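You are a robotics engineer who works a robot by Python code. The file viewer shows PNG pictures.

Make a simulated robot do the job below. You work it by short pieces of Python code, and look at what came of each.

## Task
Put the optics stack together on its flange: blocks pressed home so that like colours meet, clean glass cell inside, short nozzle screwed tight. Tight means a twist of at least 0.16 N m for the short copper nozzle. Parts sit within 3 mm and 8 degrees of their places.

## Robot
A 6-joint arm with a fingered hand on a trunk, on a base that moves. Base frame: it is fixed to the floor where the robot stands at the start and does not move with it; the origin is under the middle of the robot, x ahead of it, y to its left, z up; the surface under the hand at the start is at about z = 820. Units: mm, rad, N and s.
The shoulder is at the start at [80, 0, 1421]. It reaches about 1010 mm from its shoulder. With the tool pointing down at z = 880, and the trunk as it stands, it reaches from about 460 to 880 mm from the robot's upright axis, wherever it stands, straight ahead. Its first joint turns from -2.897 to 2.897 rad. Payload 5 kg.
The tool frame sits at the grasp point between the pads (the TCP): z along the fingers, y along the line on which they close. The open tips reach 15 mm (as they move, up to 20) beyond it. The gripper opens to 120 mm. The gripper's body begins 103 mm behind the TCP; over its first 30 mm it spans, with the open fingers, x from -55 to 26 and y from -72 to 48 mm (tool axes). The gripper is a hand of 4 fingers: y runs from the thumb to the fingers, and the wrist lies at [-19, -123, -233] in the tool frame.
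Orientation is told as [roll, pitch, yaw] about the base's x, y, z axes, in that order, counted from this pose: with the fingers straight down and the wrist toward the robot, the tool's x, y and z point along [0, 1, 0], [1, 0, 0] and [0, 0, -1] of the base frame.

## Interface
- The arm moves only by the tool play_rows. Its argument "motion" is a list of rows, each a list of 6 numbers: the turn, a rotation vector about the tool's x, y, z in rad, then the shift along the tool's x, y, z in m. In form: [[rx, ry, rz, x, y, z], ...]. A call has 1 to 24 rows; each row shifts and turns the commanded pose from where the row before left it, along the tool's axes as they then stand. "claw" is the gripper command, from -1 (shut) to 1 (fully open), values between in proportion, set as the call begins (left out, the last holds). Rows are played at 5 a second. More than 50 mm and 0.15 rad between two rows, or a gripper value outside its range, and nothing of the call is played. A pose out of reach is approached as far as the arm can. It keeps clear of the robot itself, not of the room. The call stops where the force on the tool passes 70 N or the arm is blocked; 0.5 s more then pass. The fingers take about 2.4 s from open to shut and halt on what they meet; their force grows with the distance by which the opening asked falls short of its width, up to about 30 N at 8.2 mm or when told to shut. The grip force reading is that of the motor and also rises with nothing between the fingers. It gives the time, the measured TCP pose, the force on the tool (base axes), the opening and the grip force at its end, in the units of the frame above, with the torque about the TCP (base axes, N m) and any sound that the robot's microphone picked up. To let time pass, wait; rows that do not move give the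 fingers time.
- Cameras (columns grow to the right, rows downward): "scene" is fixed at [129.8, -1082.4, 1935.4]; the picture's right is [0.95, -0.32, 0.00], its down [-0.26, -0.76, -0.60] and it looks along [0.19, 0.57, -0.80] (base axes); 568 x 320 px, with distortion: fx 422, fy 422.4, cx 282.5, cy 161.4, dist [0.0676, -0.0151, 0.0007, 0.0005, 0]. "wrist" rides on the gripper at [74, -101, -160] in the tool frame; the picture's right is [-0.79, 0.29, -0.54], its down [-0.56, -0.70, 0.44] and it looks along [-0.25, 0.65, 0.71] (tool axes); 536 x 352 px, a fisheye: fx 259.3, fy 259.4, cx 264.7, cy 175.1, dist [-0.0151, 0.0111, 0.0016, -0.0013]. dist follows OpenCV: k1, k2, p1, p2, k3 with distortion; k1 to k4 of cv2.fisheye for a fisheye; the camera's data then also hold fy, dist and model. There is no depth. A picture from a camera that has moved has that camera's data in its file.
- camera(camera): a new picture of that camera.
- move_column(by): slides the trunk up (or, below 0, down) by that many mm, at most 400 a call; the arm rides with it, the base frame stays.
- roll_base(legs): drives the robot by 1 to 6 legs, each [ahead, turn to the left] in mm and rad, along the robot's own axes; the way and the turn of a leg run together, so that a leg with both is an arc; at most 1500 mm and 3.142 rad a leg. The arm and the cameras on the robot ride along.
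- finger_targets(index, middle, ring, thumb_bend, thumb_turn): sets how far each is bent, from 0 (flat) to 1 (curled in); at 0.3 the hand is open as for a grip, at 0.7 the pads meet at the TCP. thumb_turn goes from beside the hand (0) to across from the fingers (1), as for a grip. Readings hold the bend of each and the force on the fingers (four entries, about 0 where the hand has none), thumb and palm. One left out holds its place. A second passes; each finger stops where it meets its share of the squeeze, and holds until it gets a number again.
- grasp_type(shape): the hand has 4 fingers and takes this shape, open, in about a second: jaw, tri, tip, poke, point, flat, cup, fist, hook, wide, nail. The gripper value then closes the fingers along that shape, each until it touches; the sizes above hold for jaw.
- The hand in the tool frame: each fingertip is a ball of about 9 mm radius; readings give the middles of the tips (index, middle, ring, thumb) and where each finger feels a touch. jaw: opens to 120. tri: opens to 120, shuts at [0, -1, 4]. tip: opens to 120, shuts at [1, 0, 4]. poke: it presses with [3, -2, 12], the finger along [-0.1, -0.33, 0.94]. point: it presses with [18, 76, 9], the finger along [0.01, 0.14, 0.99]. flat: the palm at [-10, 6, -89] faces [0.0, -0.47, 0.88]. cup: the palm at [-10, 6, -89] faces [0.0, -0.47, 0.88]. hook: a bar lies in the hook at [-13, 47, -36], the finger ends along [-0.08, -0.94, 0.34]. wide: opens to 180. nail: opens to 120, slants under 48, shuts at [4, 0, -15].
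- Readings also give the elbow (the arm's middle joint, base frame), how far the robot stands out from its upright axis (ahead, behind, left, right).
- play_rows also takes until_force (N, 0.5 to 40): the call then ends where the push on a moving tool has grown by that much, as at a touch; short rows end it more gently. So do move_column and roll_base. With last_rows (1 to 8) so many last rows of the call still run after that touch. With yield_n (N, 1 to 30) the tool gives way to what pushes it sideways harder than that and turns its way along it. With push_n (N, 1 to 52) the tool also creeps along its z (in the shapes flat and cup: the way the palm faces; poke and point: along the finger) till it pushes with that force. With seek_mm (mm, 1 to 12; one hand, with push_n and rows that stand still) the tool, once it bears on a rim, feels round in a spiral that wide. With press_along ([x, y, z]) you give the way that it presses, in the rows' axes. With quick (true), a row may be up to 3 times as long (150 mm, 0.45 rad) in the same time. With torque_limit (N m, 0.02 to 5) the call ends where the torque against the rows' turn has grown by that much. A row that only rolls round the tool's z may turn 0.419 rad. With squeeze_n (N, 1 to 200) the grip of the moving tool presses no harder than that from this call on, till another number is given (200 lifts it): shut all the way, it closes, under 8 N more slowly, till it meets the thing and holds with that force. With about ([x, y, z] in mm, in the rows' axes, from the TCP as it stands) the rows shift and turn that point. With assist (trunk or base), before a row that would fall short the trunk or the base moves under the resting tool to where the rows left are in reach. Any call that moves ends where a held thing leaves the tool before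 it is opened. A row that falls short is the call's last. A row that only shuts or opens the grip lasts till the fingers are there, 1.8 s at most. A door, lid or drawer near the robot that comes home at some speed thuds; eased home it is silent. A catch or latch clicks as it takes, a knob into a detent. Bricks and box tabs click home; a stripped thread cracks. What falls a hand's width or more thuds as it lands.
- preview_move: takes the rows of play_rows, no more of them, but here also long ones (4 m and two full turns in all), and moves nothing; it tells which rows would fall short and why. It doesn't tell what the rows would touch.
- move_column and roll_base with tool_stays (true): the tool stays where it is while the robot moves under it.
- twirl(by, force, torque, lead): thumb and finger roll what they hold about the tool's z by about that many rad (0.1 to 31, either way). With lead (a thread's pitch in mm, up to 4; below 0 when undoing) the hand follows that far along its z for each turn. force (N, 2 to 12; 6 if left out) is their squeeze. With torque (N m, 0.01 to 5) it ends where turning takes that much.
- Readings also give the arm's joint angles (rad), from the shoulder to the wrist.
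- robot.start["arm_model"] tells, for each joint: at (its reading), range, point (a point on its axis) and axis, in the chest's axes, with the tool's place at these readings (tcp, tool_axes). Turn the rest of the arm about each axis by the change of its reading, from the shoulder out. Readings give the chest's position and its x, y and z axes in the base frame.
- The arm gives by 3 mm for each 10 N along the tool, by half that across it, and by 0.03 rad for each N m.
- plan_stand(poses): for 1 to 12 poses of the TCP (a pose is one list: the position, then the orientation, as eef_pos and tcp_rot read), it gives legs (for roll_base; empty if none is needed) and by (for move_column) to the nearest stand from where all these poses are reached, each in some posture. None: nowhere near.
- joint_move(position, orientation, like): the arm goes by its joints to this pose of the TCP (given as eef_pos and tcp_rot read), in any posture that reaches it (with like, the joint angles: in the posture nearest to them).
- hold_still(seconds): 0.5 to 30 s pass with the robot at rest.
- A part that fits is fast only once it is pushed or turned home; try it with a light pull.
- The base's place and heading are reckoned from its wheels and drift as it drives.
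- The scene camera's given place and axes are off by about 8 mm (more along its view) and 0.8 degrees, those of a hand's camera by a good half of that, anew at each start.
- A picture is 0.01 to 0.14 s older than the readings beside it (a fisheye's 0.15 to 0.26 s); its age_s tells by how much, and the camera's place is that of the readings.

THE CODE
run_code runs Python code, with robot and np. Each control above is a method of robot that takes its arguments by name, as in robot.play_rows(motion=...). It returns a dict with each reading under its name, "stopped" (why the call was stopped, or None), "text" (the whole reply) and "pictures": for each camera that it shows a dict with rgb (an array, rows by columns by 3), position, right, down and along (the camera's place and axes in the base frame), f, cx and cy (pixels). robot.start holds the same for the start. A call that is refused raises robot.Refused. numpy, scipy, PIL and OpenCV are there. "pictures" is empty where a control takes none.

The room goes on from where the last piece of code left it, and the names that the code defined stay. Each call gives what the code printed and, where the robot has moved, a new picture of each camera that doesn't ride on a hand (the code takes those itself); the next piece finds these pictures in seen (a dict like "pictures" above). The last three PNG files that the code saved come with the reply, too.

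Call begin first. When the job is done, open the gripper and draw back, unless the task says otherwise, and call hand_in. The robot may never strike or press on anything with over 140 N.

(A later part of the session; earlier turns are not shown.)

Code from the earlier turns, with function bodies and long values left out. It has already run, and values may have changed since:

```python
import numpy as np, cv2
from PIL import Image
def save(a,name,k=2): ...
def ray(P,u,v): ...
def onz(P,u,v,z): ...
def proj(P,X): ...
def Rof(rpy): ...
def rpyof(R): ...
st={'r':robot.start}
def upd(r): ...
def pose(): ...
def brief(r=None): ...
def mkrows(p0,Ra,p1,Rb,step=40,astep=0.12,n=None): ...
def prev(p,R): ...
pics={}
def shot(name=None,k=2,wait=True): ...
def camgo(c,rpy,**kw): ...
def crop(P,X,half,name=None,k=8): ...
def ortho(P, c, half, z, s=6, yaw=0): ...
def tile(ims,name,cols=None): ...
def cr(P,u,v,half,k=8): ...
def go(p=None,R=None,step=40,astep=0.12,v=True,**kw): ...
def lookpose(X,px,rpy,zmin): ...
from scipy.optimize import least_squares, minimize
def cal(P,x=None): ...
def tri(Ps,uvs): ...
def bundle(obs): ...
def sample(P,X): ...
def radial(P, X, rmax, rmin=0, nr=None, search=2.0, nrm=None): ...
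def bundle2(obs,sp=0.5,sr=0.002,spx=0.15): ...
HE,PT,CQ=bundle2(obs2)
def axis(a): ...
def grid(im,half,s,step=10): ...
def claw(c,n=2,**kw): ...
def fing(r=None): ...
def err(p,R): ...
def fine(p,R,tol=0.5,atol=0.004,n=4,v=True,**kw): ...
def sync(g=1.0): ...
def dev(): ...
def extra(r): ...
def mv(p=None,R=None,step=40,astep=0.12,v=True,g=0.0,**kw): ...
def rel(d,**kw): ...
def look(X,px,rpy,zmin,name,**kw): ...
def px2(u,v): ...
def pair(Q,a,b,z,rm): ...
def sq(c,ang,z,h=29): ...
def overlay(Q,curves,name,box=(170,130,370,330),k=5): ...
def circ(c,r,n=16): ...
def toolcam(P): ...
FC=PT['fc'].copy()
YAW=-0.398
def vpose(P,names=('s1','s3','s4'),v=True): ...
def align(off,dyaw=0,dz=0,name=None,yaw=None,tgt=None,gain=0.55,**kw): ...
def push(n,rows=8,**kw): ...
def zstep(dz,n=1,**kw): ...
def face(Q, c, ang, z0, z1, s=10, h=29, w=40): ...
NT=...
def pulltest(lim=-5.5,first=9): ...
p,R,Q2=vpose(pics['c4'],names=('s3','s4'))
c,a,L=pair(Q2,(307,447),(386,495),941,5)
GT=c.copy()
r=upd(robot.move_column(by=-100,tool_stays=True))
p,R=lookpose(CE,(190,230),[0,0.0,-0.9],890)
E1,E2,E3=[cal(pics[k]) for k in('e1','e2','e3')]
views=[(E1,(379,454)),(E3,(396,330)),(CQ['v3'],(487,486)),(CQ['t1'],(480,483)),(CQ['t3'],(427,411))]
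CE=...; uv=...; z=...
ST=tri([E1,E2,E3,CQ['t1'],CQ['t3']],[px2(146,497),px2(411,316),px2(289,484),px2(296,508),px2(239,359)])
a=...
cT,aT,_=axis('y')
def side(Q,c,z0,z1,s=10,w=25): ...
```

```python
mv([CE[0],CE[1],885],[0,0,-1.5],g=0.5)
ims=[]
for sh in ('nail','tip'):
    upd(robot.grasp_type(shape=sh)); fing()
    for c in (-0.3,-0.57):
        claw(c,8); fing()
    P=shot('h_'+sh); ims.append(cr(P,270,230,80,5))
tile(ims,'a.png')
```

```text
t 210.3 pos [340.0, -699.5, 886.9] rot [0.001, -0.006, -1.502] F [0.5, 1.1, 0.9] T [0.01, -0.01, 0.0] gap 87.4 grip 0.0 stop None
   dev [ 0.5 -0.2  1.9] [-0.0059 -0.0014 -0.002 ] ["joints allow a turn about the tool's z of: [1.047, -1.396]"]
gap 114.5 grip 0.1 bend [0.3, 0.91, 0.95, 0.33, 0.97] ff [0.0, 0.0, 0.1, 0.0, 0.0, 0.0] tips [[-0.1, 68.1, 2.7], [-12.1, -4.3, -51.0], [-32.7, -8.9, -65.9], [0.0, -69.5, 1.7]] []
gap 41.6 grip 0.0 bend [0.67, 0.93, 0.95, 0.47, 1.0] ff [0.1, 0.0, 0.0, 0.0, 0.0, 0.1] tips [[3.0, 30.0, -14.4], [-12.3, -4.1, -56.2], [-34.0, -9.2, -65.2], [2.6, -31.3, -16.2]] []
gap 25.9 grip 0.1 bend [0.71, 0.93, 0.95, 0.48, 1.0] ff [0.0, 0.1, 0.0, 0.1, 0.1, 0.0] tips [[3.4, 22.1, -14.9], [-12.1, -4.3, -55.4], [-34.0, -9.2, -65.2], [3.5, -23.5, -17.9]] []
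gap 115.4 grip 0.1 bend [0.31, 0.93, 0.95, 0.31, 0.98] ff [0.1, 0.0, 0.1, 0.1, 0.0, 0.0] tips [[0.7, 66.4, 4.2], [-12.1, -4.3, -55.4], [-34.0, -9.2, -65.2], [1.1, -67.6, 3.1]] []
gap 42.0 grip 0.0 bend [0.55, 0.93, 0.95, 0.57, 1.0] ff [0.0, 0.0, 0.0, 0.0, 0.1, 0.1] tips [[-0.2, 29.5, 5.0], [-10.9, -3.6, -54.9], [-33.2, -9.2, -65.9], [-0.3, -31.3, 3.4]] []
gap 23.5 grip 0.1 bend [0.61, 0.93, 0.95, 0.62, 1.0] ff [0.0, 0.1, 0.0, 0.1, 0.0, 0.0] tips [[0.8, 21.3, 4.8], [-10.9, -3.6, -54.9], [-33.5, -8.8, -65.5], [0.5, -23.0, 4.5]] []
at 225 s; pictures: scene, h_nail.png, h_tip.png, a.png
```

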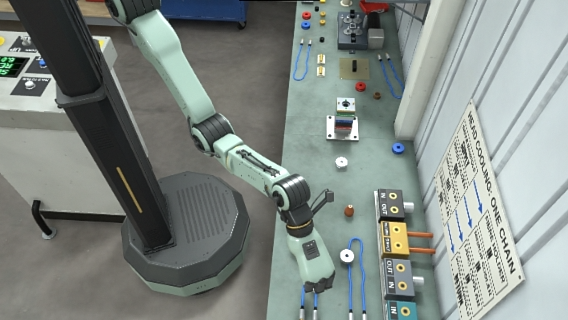

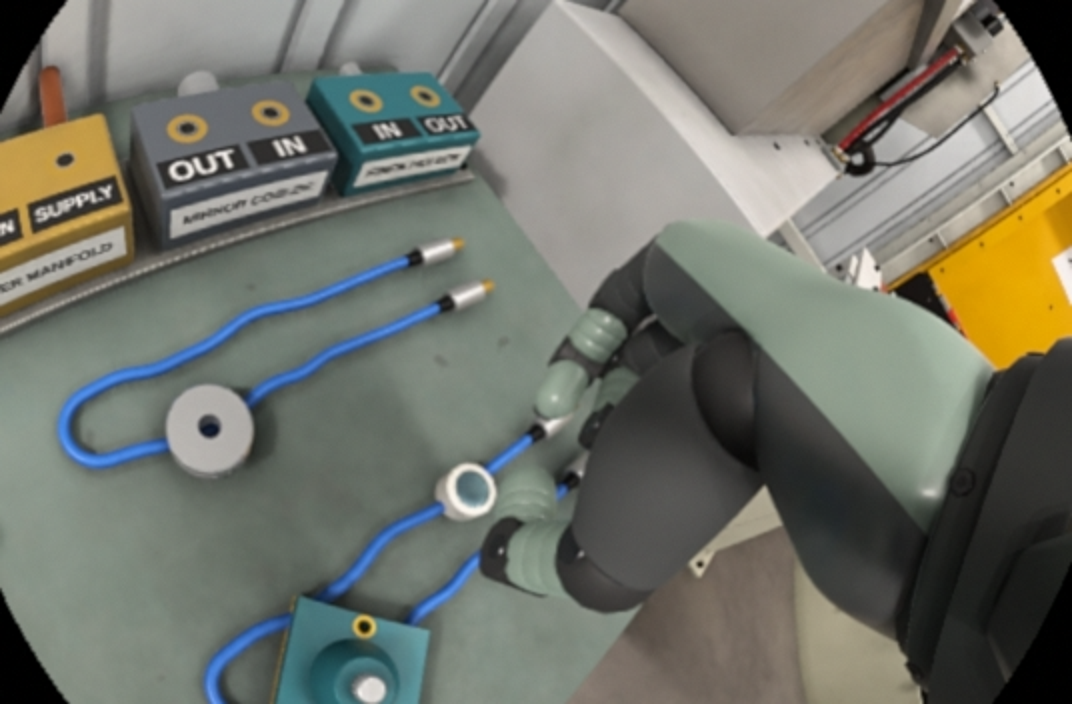

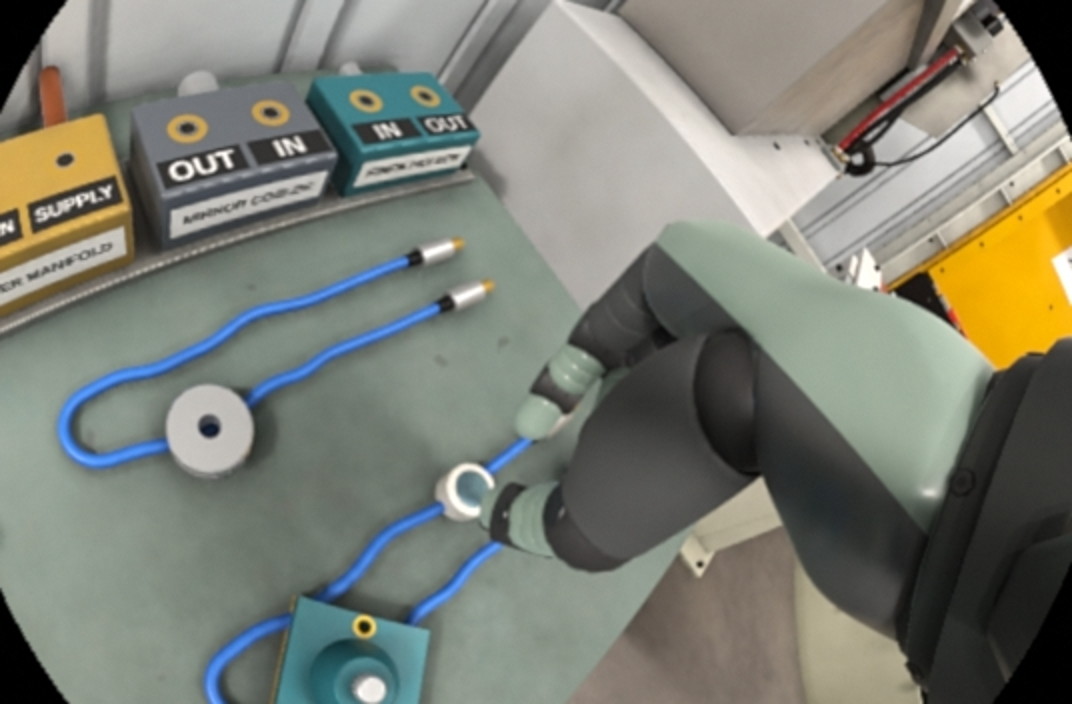

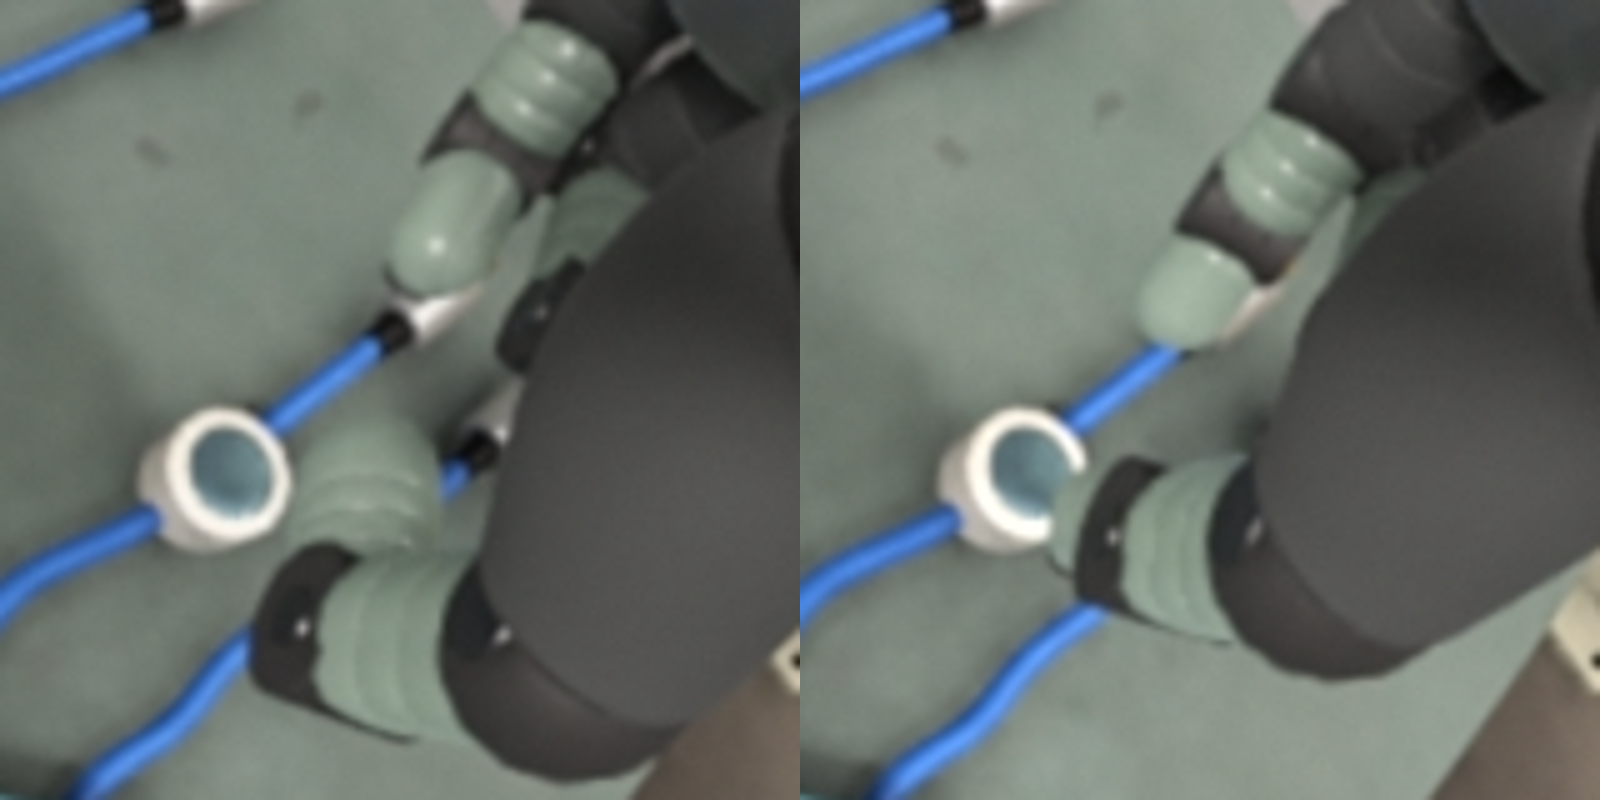

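```python
upd(robot.grasp_type(shape='tri')); claw(-0.25,8); fing()
prev([CE[0],CE[1],836],[0,0,-0.45])
mv([CE[0],CE[1],885],[0,0,-0.45],g=0.5)
mv([CE[0],CE[1],858],[0,0,-0.45],step=10,g=0.5)
P=shot('e4'); Q=cal(P); print(dev())
c4=radial(Q,CE,11,search=3); print(c4,c4-CE)
overlay(Q,[circ(c4,13),circ(c4-[0,0,15],13)],'a.png',box=(190,170,330,310),k=7)
```

```text
gap 44.4 grip 0.0 bend [0.55, 0.55, 0.95, 0.56, 1.0] ff [0.1, 0.0, 0.0, 0.0, 0.0, 0.0] tips [[10.8, 31.5, 4.4], [-12.4, 30.5, 5.0], [-33.3, -8.2, -64.9], [-0.2, -32.6, 3.3]] []
every row is in reach
fingertips at the last pose, as now bent (base frame): [[372.0, -704.0, 830.0], [362.0, -724.0, 830.0], [317.0, -727.0, 900.0], [310.0, -686.0, 831.0]]
t 231.1 pos [339.2, -698.9, 883.5] rot [-0.004, 0.002, -0.45] F [-0.8, 0.3, -0.1] T [-0.01, -0.01, -0.01] gap 44.4 grip 0.1 stop None
   dev [-0.3  0.4 -1.5] [-0.0027  0.0035  0.    ] ["joints allow a turn about the tool's z of: [2.094, -0.349]"]
t 232.1 pos [339.6, -698.2, 856.3] rot [0.006, 0.004, -0.45] F [-0.4, 0.3, -0.1] T [0.02, -0.01, 0.04] gap 44.4 grip 0.0 stop None
   dev [ 0.1  1.1 -1.7] [ 0.0071  0.001  -0.    ] ["joints allow a turn about the tool's z of: [2.094, -0.175]"]
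(array([ 0.1,  0.3, -0.4]), array([ 0.0018,  0.0014, -0.    ]))
[ 339.45585109 -698.57129912  833.21739491] [0.00133514 0.72845688 0.        ]
at 233 s; pictures: scene, e4.png, a.png
```

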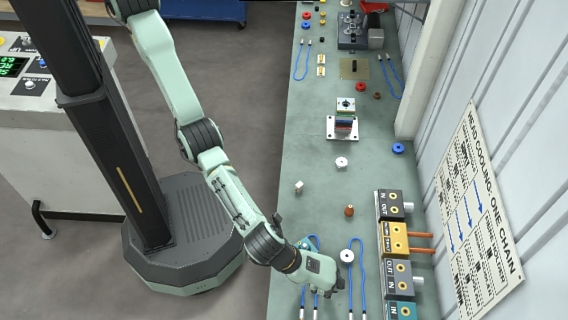

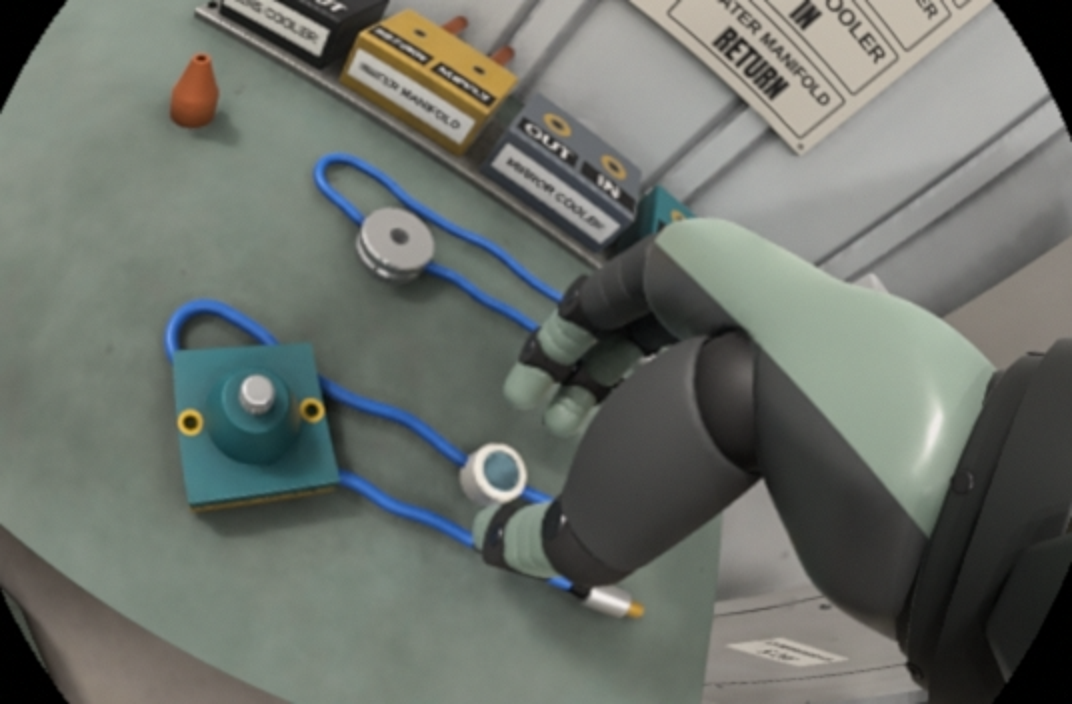

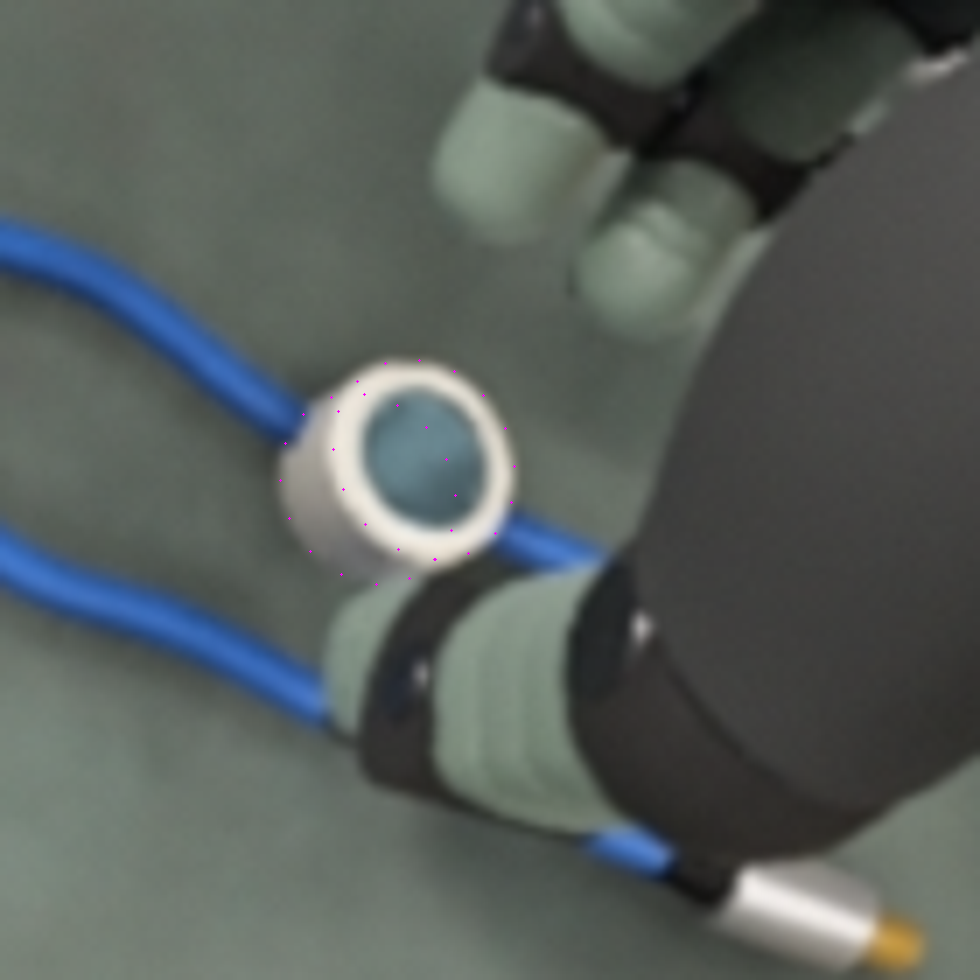

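```python
claw(-0.38,5); fing()
u=np.array([np.cos(-0.45),np.sin(-0.45),0]); g0=(CE+c4)/2-1.0*u
mv([g0[0],g0[1],842],step=5)
mv([g0[0],g0[1],830],step=1.5,until_force=2); fing()
P=shot('e5'); brief(); fing()
```

```text
gap 38.0 grip 0.1 bend [0.58, 0.58, 0.95, 0.58, 1.0] ff [0.0, 0.0, 0.0, 0.0, 0.0, 0.1] tips [[10.8, 26.3, 3.7], [-12.4, 27.8, 3.6], [-33.3, -7.7, -66.4], [0.3, -29.3, 2.8]] []
t 235.2 pos [338.2, -698.7, 843.3] rot [0.006, 0.004, -0.45] F [0.5, 0.0, -0.2] T [0.02, -0.01, -0.02] gap 38.0 grip 0.0 stop None
   dev [-0.4 -0.2  1.3] [ 0.0036  0.0005 -0.    ] ["joints allow a turn about the tool's z of: [2.094, -0.175]"]
t 237.0 pos [338.5, -699.9, 835.8] rot [0.004, 0.004, -0.45] F [-0.4, -0.3, 0.7] T [0.01, 0.03, -0.02] gap 37.9 grip 0.1 stop stopped in row 7: the force on the tool changed by as much as was asked; the commanded pose now lies on the row's line, as far along as the tool got
   dev [-0.1 -1.4  5.8] [ 0.0018  0.0014 -0.    ] ['touch: [-, -, -, [4.8, -33.8, 14.3]]', "joints allow a turn about the tool's z of: [2.094, -0.175]", "stopped in row 7: the force on the tool changed by as much as was asked; the commanded pose now lies on the row's line, as far along as the tool got"]
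gap 37.9 grip 0.1 bend [0.58, 0.58, 0.95, 0.58, 1.0] ff [0.1, 0.0, 0.0, 0.0, 0.3, 0.1] tips [[10.8, 26.3, 3.7], [-12.4, 27.8, 3.6], [-33.3, -7.7, -66.4], [0.3, -29.3, 2.8]] [('touch', [None, None, None, [4.8, -33.8, 14.3]])]
t 237.5 pos [338.5, -699.9, 835.8] rot [0.004, 0.004, -0.45] F [-0.1, -0.3, 1.4] T [-0.01, 0.0, 0.02] gap 37.9 grip 0.1 stop None
gap 37.9 grip 0.1 bend [0.58, 0.58, 0.95, 0.58, 1.0] ff [0.0, 0.0, 0.1, 0.1, 0.6, 0.0] tips [[10.8, 26.3, 3.7], [-12.4, 27.8, 3.6], [-33.3, -7.7, -66.4], [0.3, -29.3, 2.8]] [('touch', [None, None, None, [5.0, -33.3, 15.5]])]
at 238 s; pictures: scene, e5.png
```

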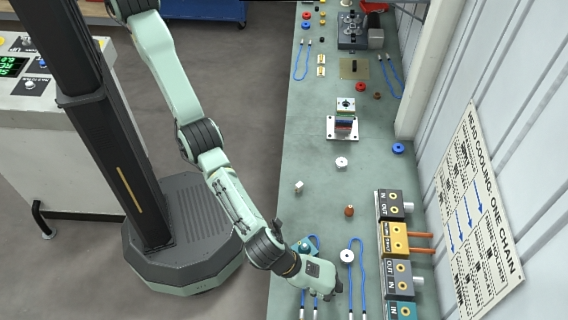

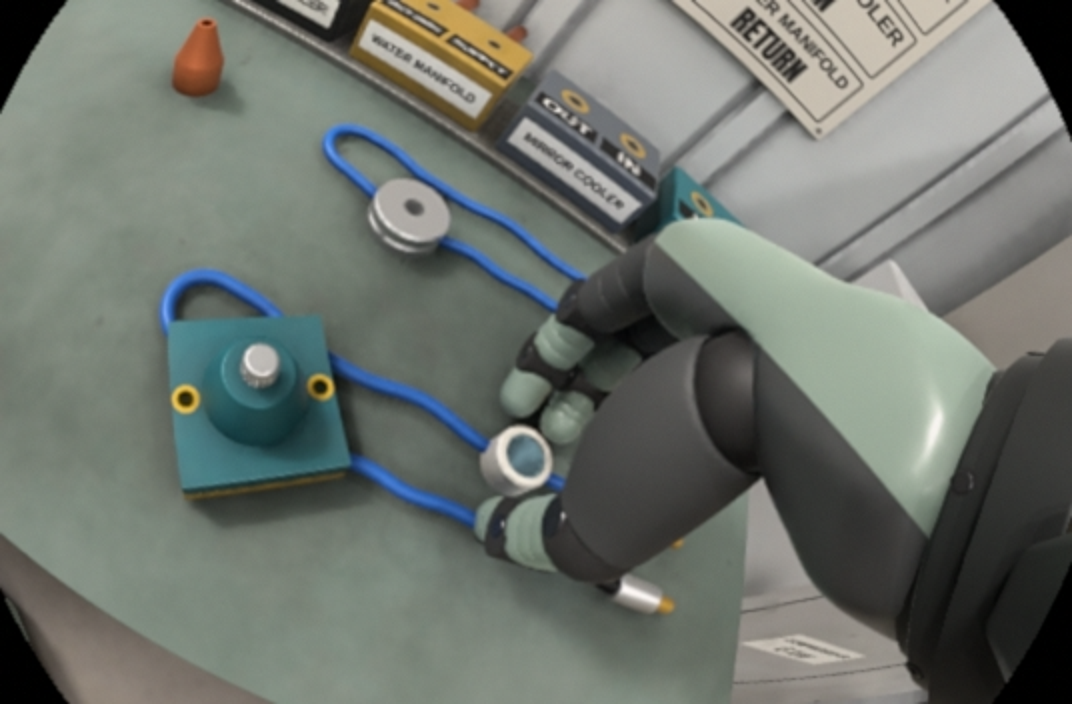

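```python
rel([0,0,2.5]); upd(robot.hold_still(seconds=0.5)); brief()
claw(-1,10,squeeze_n=10); brief(); fing()
P=shot('e6'); T=toolcam(P); ztc=CE[2]-pose()[0][2]; print(ztc, radial(T,[1,0,ztc],11,search=3))
rel([0,0,10],step=4); fing(); rel([0,0,30],step=10)
P=shot('e7'); T=toolcam(P); cc=radial(T,[1,0,ztc],11,search=3); print(cc); fing()
tile([overlay(toolcam(pics[k]),[circ(cc,13),circ(cc-[0,0,15],13)],None,box=(220,185,310,275),k=8) for k in('e6','e7')],'a.png')
```

```text
t 238.0 pos [338.3, -700.1, 837.9] rot [0.004, 0.004, -0.45] F [0.0, 0.0, 0.7] T [0.01, 0.0, -0.01] gap 37.9 grip 0.2 stop None
   dev [-0.2 -0.2 -0.4] [ 0. -0.  0.] ["joints allow a turn about the tool's z of: [2.094, -0.175]"]
t 238.5 pos [338.3, -700.0, 837.7] rot [0.004, 0.004, -0.45] F [1.2, 0.1, 0.1] T [0.01, -0.01, 0.04] gap 37.9 grip 0.1 stop None
t 241.5 pos [338.3, -700.1, 837.8] rot [0.004, 0.004, -0.45] F [0.2, -0.4, 0.2] T [0.0, 0.02, 0.04] gap 18.4 grip 9.2 stop None
gap 18.4 grip 9.2 bend [0.63, 0.65, 1.0, 0.64, 1.0] ff [4.5, 3.6, 0.1, 0.0, 7.9, 0.0] tips [[12.1, 18.6, 4.2], [-11.3, 16.9, 4.3], [-32.4, -5.1, -77.7], [-0.5, -18.0, 2.8]] [('touch', [[8.1, 13.1, 5.7], [-7.0, 10.2, 3.5], None, [0.8, -10.8, 3.0]])]
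-4.582605093387201 [ 3.38220825  1.39244385 -4.58260509]
t 243.1 pos [339.0, -700.9, 848.7] rot [0.004, 0.004, -0.45] F [0.6, -0.1, 0.0] T [-0.02, 0.01, 0.01] gap 18.5 grip 9.3 stop None
   dev [ 0.5 -1.   0.4] [ 0. -0.  0.] ['touch: [[8.5, 14.2, 5.5], [-7.0, 10.4, 4.1], -, [1.0, -11.8, 2.8]]', "joints allow a turn about the tool's z of: [2.094, -0.175]"]
gap 18.5 grip 9.3 bend [0.63, 0.65, 1.0, 0.64, 1.0] ff [4.4, 3.6, 0.0, 0.1, 7.8, 0.1] tips [[12.1, 18.6, 4.2], [-11.3, 16.9, 4.3], [-32.4, -5.1, -77.7], [-0.5, -18.0, 2.8]] [('touch', [[8.5, 14.2, 5.5], [-7.0, 10.4, 4.1], None, [1.0, -11.8, 2.8]])]
t 244.0 pos [337.9, -699.9, 877.7] rot [0.004, 0.004, -0.45] F [-0.3, 0.0, -0.1] T [-0.02, -0.03, 0.0] gap 18.4 grip 9.0 stop None
   dev [-0.6  0.  -0.6] [ 0. -0.  0.] ['touch: [[7.9, 12.6, 5.3], [-7.1, 10.5, 2.9], -, [1.0, -11.5, 3.3]]', "joints allow a turn about the tool's z of: [2.094, -0.349]"]
[ 3.17499542  1.58248596 -4.58260509]
gap 18.8 grip 9.8 bend [0.63, 0.65, 1.0, 0.64, 1.0] ff [5.0, 3.2, 0.0, 0.0, 8.2, 0.0] tips [[11.4, 19.1, 4.5], [-11.3, 16.9, 4.3], [-32.4, -5.1, -77.7], [0.4, -18.1, 2.9]] [('touch', [[7.3, 12.9, 3.5], [-6.7, 11.6, 3.5], None, [2.0, -11.5, 2.8]])]
at 245 s; pictures: scene, e6.png, e7.png, a.png
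```

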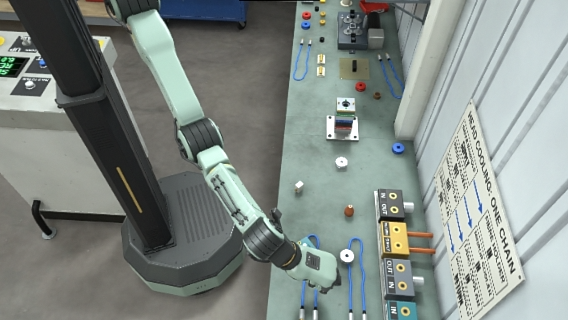

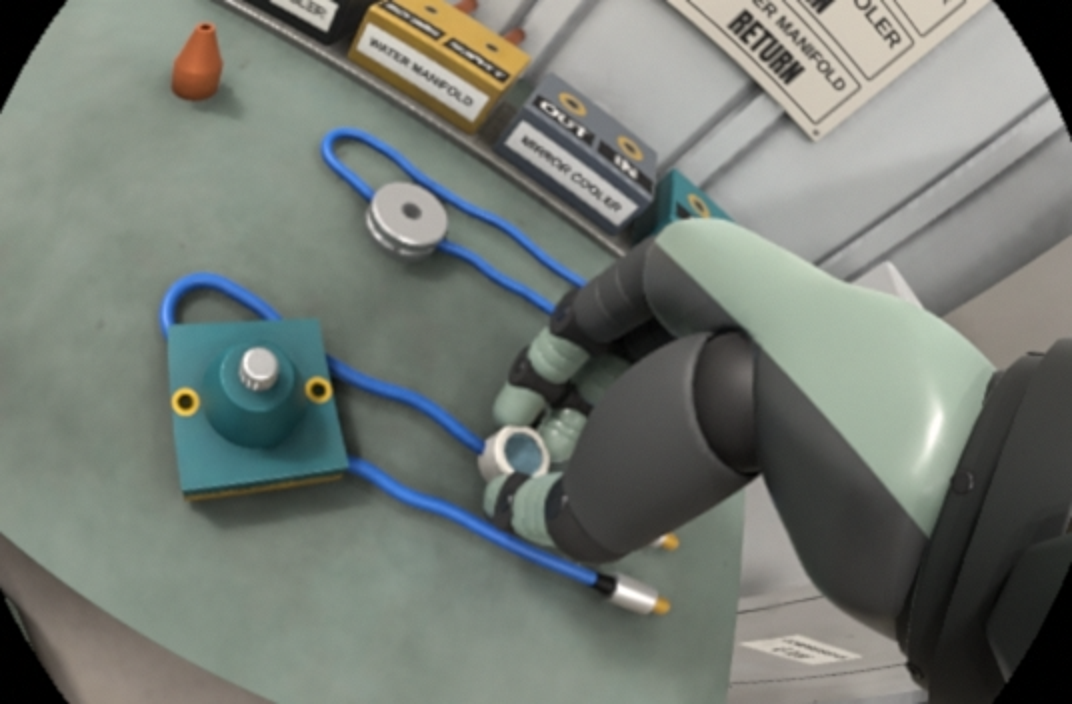

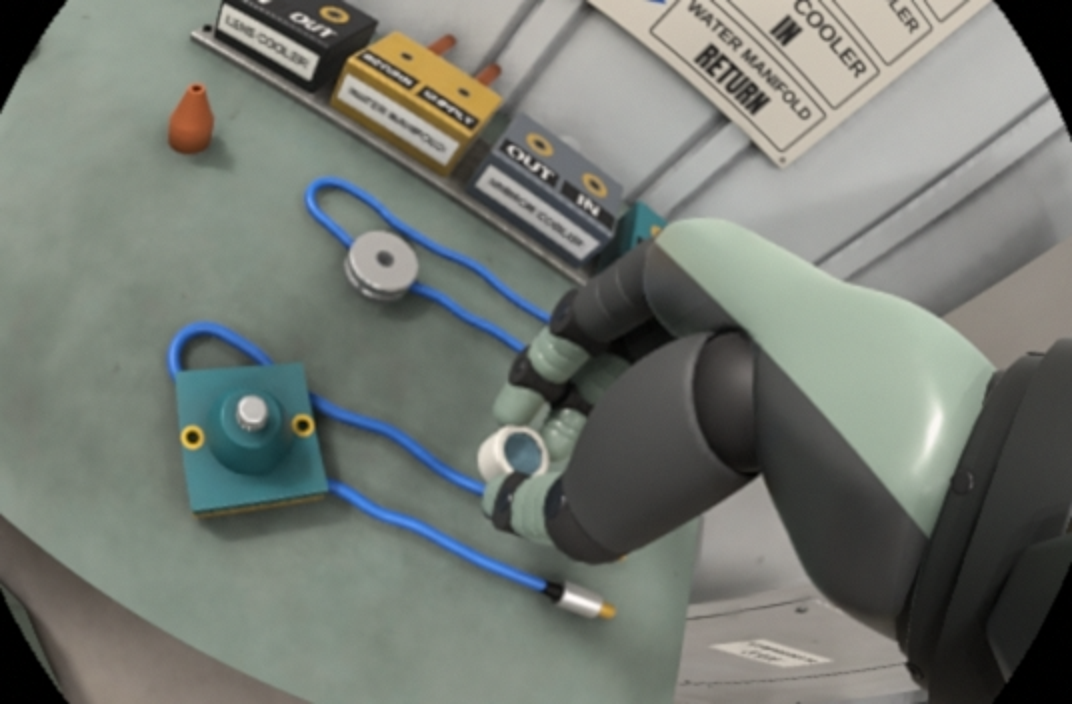

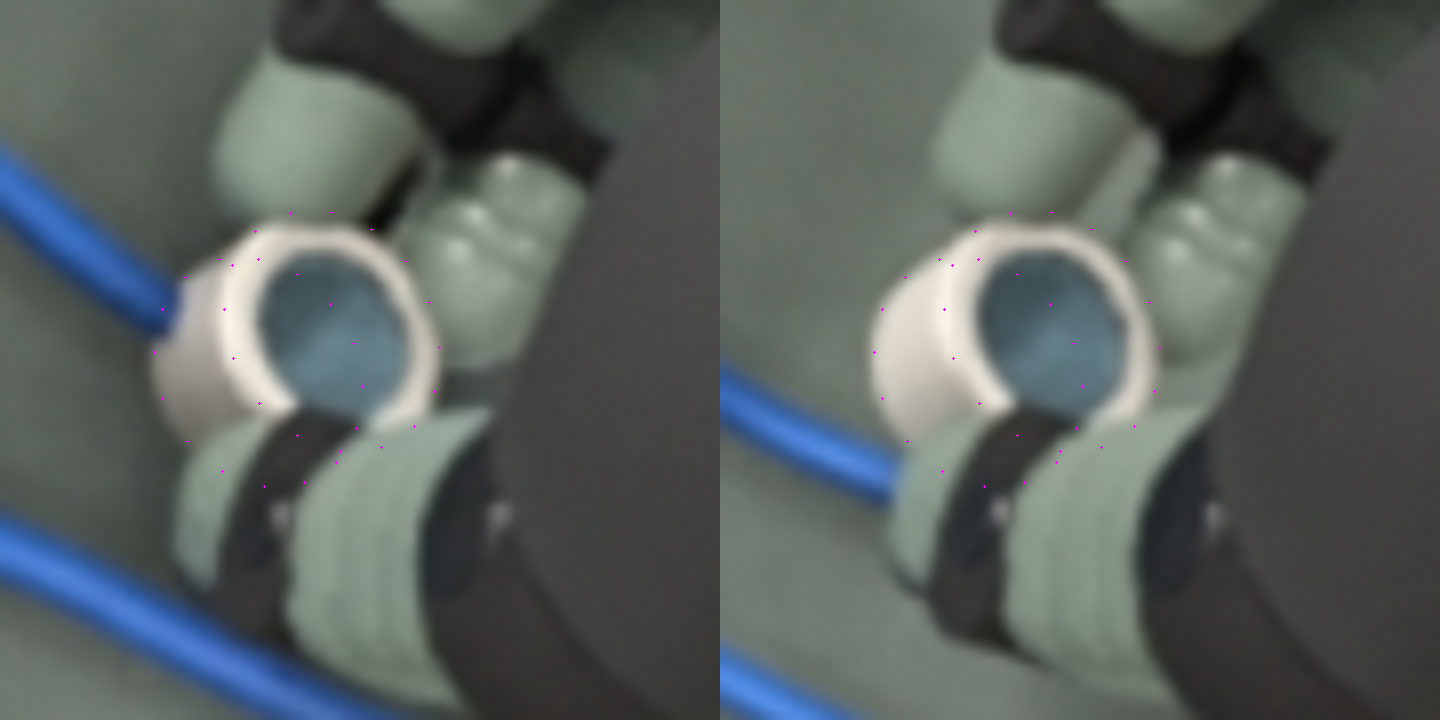

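```python
def edgefit(Q,c,r,angs,w=2.0,sign=None,chan=None,v=True):
    pts=[]; rs=np.arange(r-w,r+w+.01,0.1)
    for a in angs:
        d=np.array([np.cos(a),np.sin(a),0]); s=sample(Q,np.array(c)+rs[:,None]*d)
        s=s.mean(1) if chan is None else s@np.array(chan)
        from scipy.ndimage import gaussian_filter1d
        g=gaussian_filter1d(s,4,order=1,mode='nearest'); g=np.abs(g) if sign is None else np.maximum(g*sign,0)
        g=np.maximum(g-0.5*g.max(),0); rr=(g*rs).sum()/max(g.sum(),1e-9); pts.append((np.array(c)+rr*d)[:2])
    pts=np.array(pts); s=least_squares(lambda x:np.linalg.norm(pts-x[:2],axis=1)-x[2],[c[0],c[1],r],loss='soft_l1',f_scale=0.2)
    if v: print('  circle',s.x.round(2),'rms',np.sqrt(np.mean(s.fun**2)).round(2))
    return np.array([s.x[0],s.x[1],c[2]]),s.x[2]
T=toolcam(pics['e7'])
c1,r1=edgefit(T,cc,8.9,np.radians(np.arange(-130,131,10)),sign=1)
c1,r1=edgefit(T,c1,8.9,np.radians(np.arange(-130,131,10)),sign=1)
_=edgefit(E1,CE,8.9,np.radians(np.arange(0,360,10)),sign=1)
_=edgefit(cal(pics['e4']),c4,12.9,np.radians(np.arange(-110,40,10)),sign=-1)
_=edgefit(Q2,GT,13.6,np.radians(np.arange(0,360,10)),sign=1)
mv([380,-600,930],[0,0,-0.6],step=25)
mv([450,-480,1000],[0,0,-0.6],step=25)
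r=upd(robot.move_column(by=100,tool_stays=True)); brief(); sync(); fing()
for y in (1.17,-1.97):
    prev([FC[0],FC[1],1000],[0,0,y])
```

```text
circle [2.76 1.63 9.24] rms 0.12
  circle [2.74 1.63 9.24] rms 0.11
  circle [ 339.99 -698.75    9.1 ] rms 0.1
  circle [ 339.26 -698.25   12.81] rms 0.14
  circle [ 633.71 -200.65   13.63] rms 0.17
t 246.1 pos [380.4, -600.4, 929.3] rot [-0.004, -0.01, -0.6] F [0.2, 0.3, -0.6] T [0.01, 0.03, 0.03] gap 18.4 grip 10.6 stop None
   dev [ 0.4 -0.4 -0.7] [-0.0089 -0.006  -0.    ] ['touch: [[9.0, 13.2, 3.5], [-7.0, 10.5, 3.5], -, [1.2, -10.0, 3.0]]', "joints allow a turn about the tool's z of: [2.269, -1.222]"]
t 248.1 pos [448.9, -480.1, 1000.4] rot [0.004, -0.007, -0.599] F [0.0, -0.1, -1.2] T [0.01, -0.02, 0.01] gap 20.3 grip 10.0 stop None
   dev [-1.1 -0.1  0.4] [-0.0006 -0.008   0.001 ] ['touch: [[8.3, 13.0, 3.7], [-7.6, 12.1, 4.2], -, [1.0, -11.2, 2.8]]', "joints allow a turn about the tool's z of: [1.222, -0.873]"]
t 250.1 pos [448.6, -480.4, 1000.0] rot [0.004, -0.007, -0.599] F [-0.2, -0.5, -0.3] T [-0.02, 0.02, 0.0] gap 20.3 grip 10.4 stop None
gap 20.3 grip 10.4 bend [0.63, 0.65, 1.0, 0.63, 1.0] ff [5.2, 3.3, 0.0, 0.0, 8.1, 0.0] tips [[12.0, 19.1, 4.3], [-11.3, 16.9, 4.3], [-32.4, -5.1, -77.7], [0.8, -18.4, 2.9]] [('touch', [[8.8, 13.1, 4.0], [-7.3, 11.1, 3.8], None, [2.0, -10.5, 2.3]])]
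every row is in reach
fingertips at the last pose, as now bent (base frame): [[630.0, -179.0, 995.0], [650.0, -190.0, 995.0], [662.0, -218.0, 1077.0], [626.0, -217.0, 996.0]]
would fall short: row 8 (row 8: joint 5 at its end (1 is at the shoulder); short by 40.0 mm and 0.175 rad; the last pose is in reach with the trunk moved by 50.0 mm; with assist the robot looks for a place from which the rows are in reach)
fingertips at the last pose, as now bent (base frame): [[637.0, -223.0, 995.0], [617.0, -212.0, 995.0], [605.0, -183.0, 1077.0], [641.0, -185.0, 996.0]]
at 250 s; pictures: scene
```

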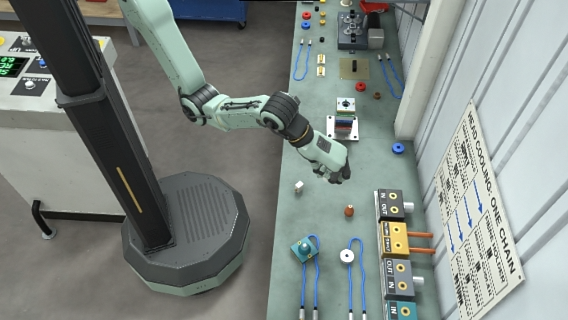

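```python
YC=1.17
mv([560,-300,1000],[0,0,0.3],step=25,astep=0.1,g=0.5)
mv([FC[0],FC[1]-2,1000],[0,0,YC],step=25,astep=0.1,g=0.5)
mv([FC[0]+1,FC[1]-2.5,975],step=8,g=0.5)
P=shot('e8'); print(st['r']['joint angles']); fing()
T=toolcam(P); c1,r1=edgefit(T,c1,9.1,np.radians(np.arange(-130,131,10)),sign=1)
Q=cal(P)
overlay(Q,[circ(GT,13.6),sq(GT,YAW,941),circ(PT['s4'],5),circ(PT['s3'],5),circ(PT['s2'],5)],'a.png',box=(150,170,330,330),k=6)
```

```text
t 252.5 pos [559.3, -300.4, 999.8] rot [-0.003, 0.0, 0.296] F [1.3, -0.1, 0.0] T [0.03, 0.04, 0.02] gap 17.6 grip 10.1 stop None
   dev [-0.7 -0.4 -0.2] [-0.0029 -0.0009 -0.004 ] ['touch: [[8.8, 13.0, 4.1], [-7.4, 10.1, 3.9], -, [2.4, -10.7, 4.0]]', "joints allow a turn about the tool's z of: [2.094, -0.524]"]
t 254.8 pos [634.1, -202.3, 999.9] rot [0.006, 0.002, 1.172] F [1.2, 0.4, -0.1] T [0.0, -0.03, 0.0] gap 17.6 grip 10.1 stop None
   dev [ 0.2  0.5 -0.1] [0.0005 0.0063 0.002 ] ['touch: [[9.1, 13.1, 3.7], [-6.8, 10.6, 4.0], -, [2.2, -10.7, 4.1]]', "joints allow a turn about the tool's z of: [2.793, 0.0]"]
t 256.0 pos [634.6, -202.1, 974.1] rot [0.005, 0.002, 1.169] F [-0.7, -0.1, 0.0] T [0.01, -0.03, 0.02] gap 17.6 grip 10.3 stop None
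   dev [-0.3  1.2 -0.9] [-0.0001  0.0022 -0.002 ] ['touch: [[9.1, 12.8, 3.6], [-7.3, 10.9, 4.1], -, [1.5, -11.1, 3.6]]', "joints allow a turn about the tool's z of: [2.967, -0.175]"]
[0.552, 0.677, 0.0, 1.246, 0.689, -1.943, -1.466]
gap 17.6 grip 10.2 bend [0.63, 0.65, 1.0, 0.65, 1.0] ff [4.8, 4.1, 0.0, 0.0, 8.2, 0.0] tips [[12.0, 19.1, 4.3], [-11.3, 16.9, 4.3], [-32.4, -5.1, -77.7], [-0.6, -17.5, 4.0]] [('touch', [[7.8, 12.7, 3.1], [-7.9, 12.1, 3.6], None, [0.7, -11.1, 5.1]])]
  circle [2.85 1.29 9.21] rms 0.29
at 256 s; pictures: scene, e8.png, a.png
```

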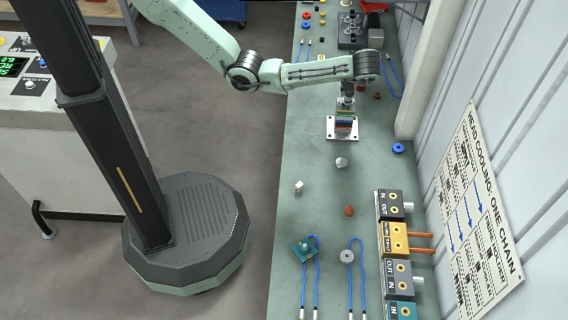

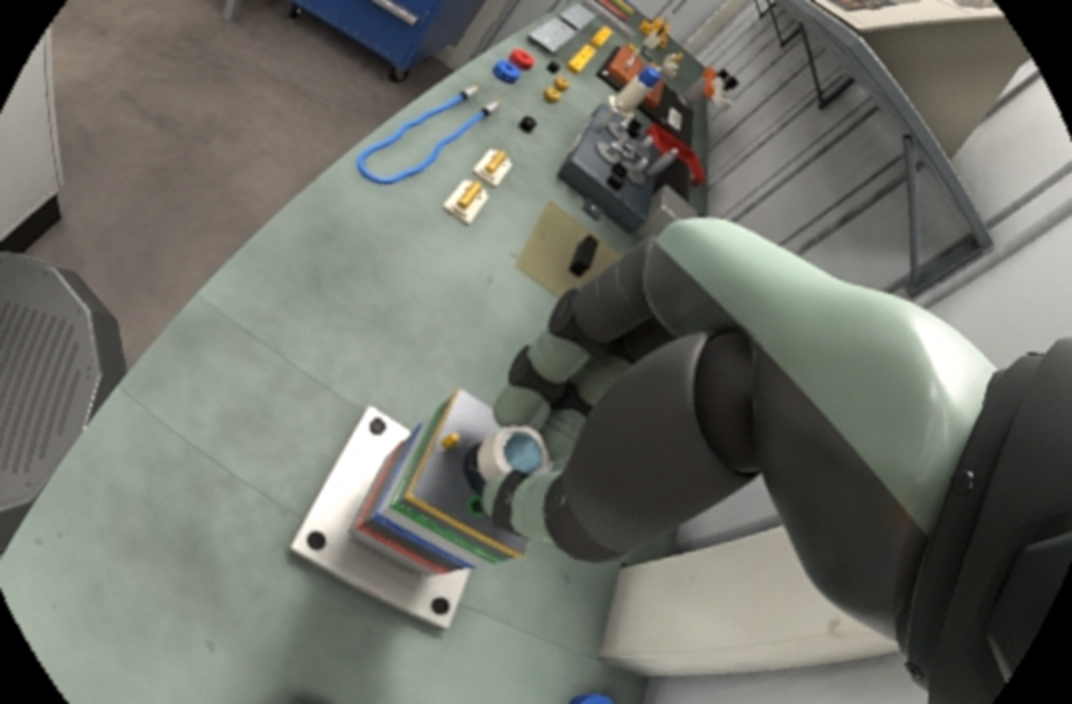

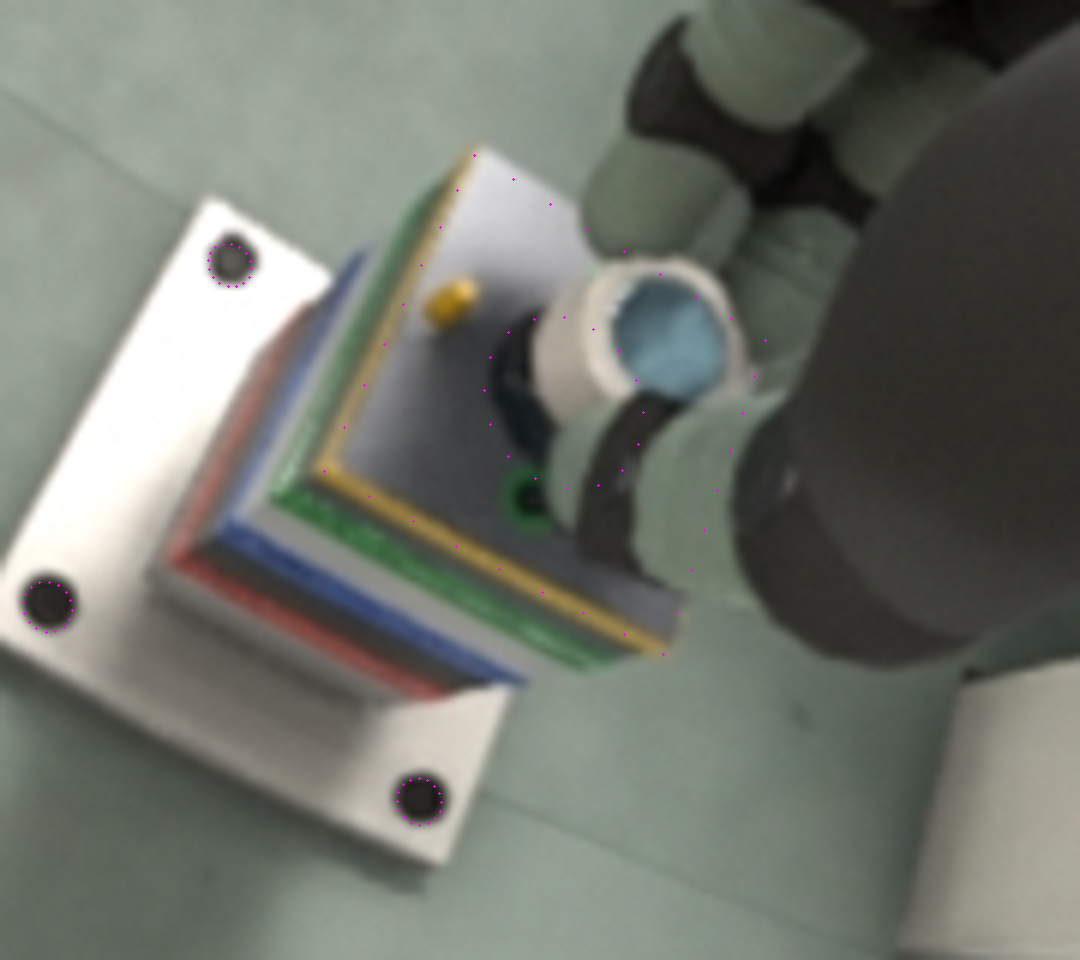

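```python
NM=('s2','s3','s4'); off=np.array([2.5,1.6,-19.2]); TG=GT.copy()
align(off,yaw=YC,tgt=TG,gain=0.5,dz=-6,names=NM); align(off,yaw=YC,tgt=TG,gain=0.4,dz=-4,names=NM)
Q=align(off,yaw=YC,tgt=TG,gain=0,name='e9',names=NM)
T=toolcam(pics['e9']); c1,r1=edgefit(T,c1,9.1,np.radians(np.arange(-130,131,10)),sign=1)
overlay(Q,[circ(GT,13.6,32),sq(GT,YAW,941),circ(GT-18.65*np.array([np.cos(1.1725),np.sin(1.1725),0]),2.5)],'a.png',box=(200,180,300,290),k=10)
```

```text
vpose corr [-0.34 -0.62 -0.64] [-0.0012  0.0001  0.0003] chi2 4.2
  part at [ 633.6 -199.9  954.5] err [ 0.39 -0.85] ang [ 0.0011 -0.0054 -0.0013] F [0.03, -0.25, -0.26]
  vpose corr [-0.29  0.24 -0.04] [-0.0002 -0.     -0.0011] chi2 5.3
  part at [ 634.  -202.   948.7] err [-0.06  1.28] ang [ 0.0001 -0.0054  0.0001] F [0.05, -0.14, -0.07]
  vpose corr [-0.48 -1.11 -0.44] [-0.0011  0.0002 -0.0013] chi2 6.5
  part at [ 634.6 -202.   943.2] err [-0.62  1.2 ] ang [0.0041 0.0018 0.0003] F [-0.01, -0.05, -0.09]
  circle [2.73 1.29 9.28] rms 0.21
at 259 s; pictures: scene, e9.png, a.png
```

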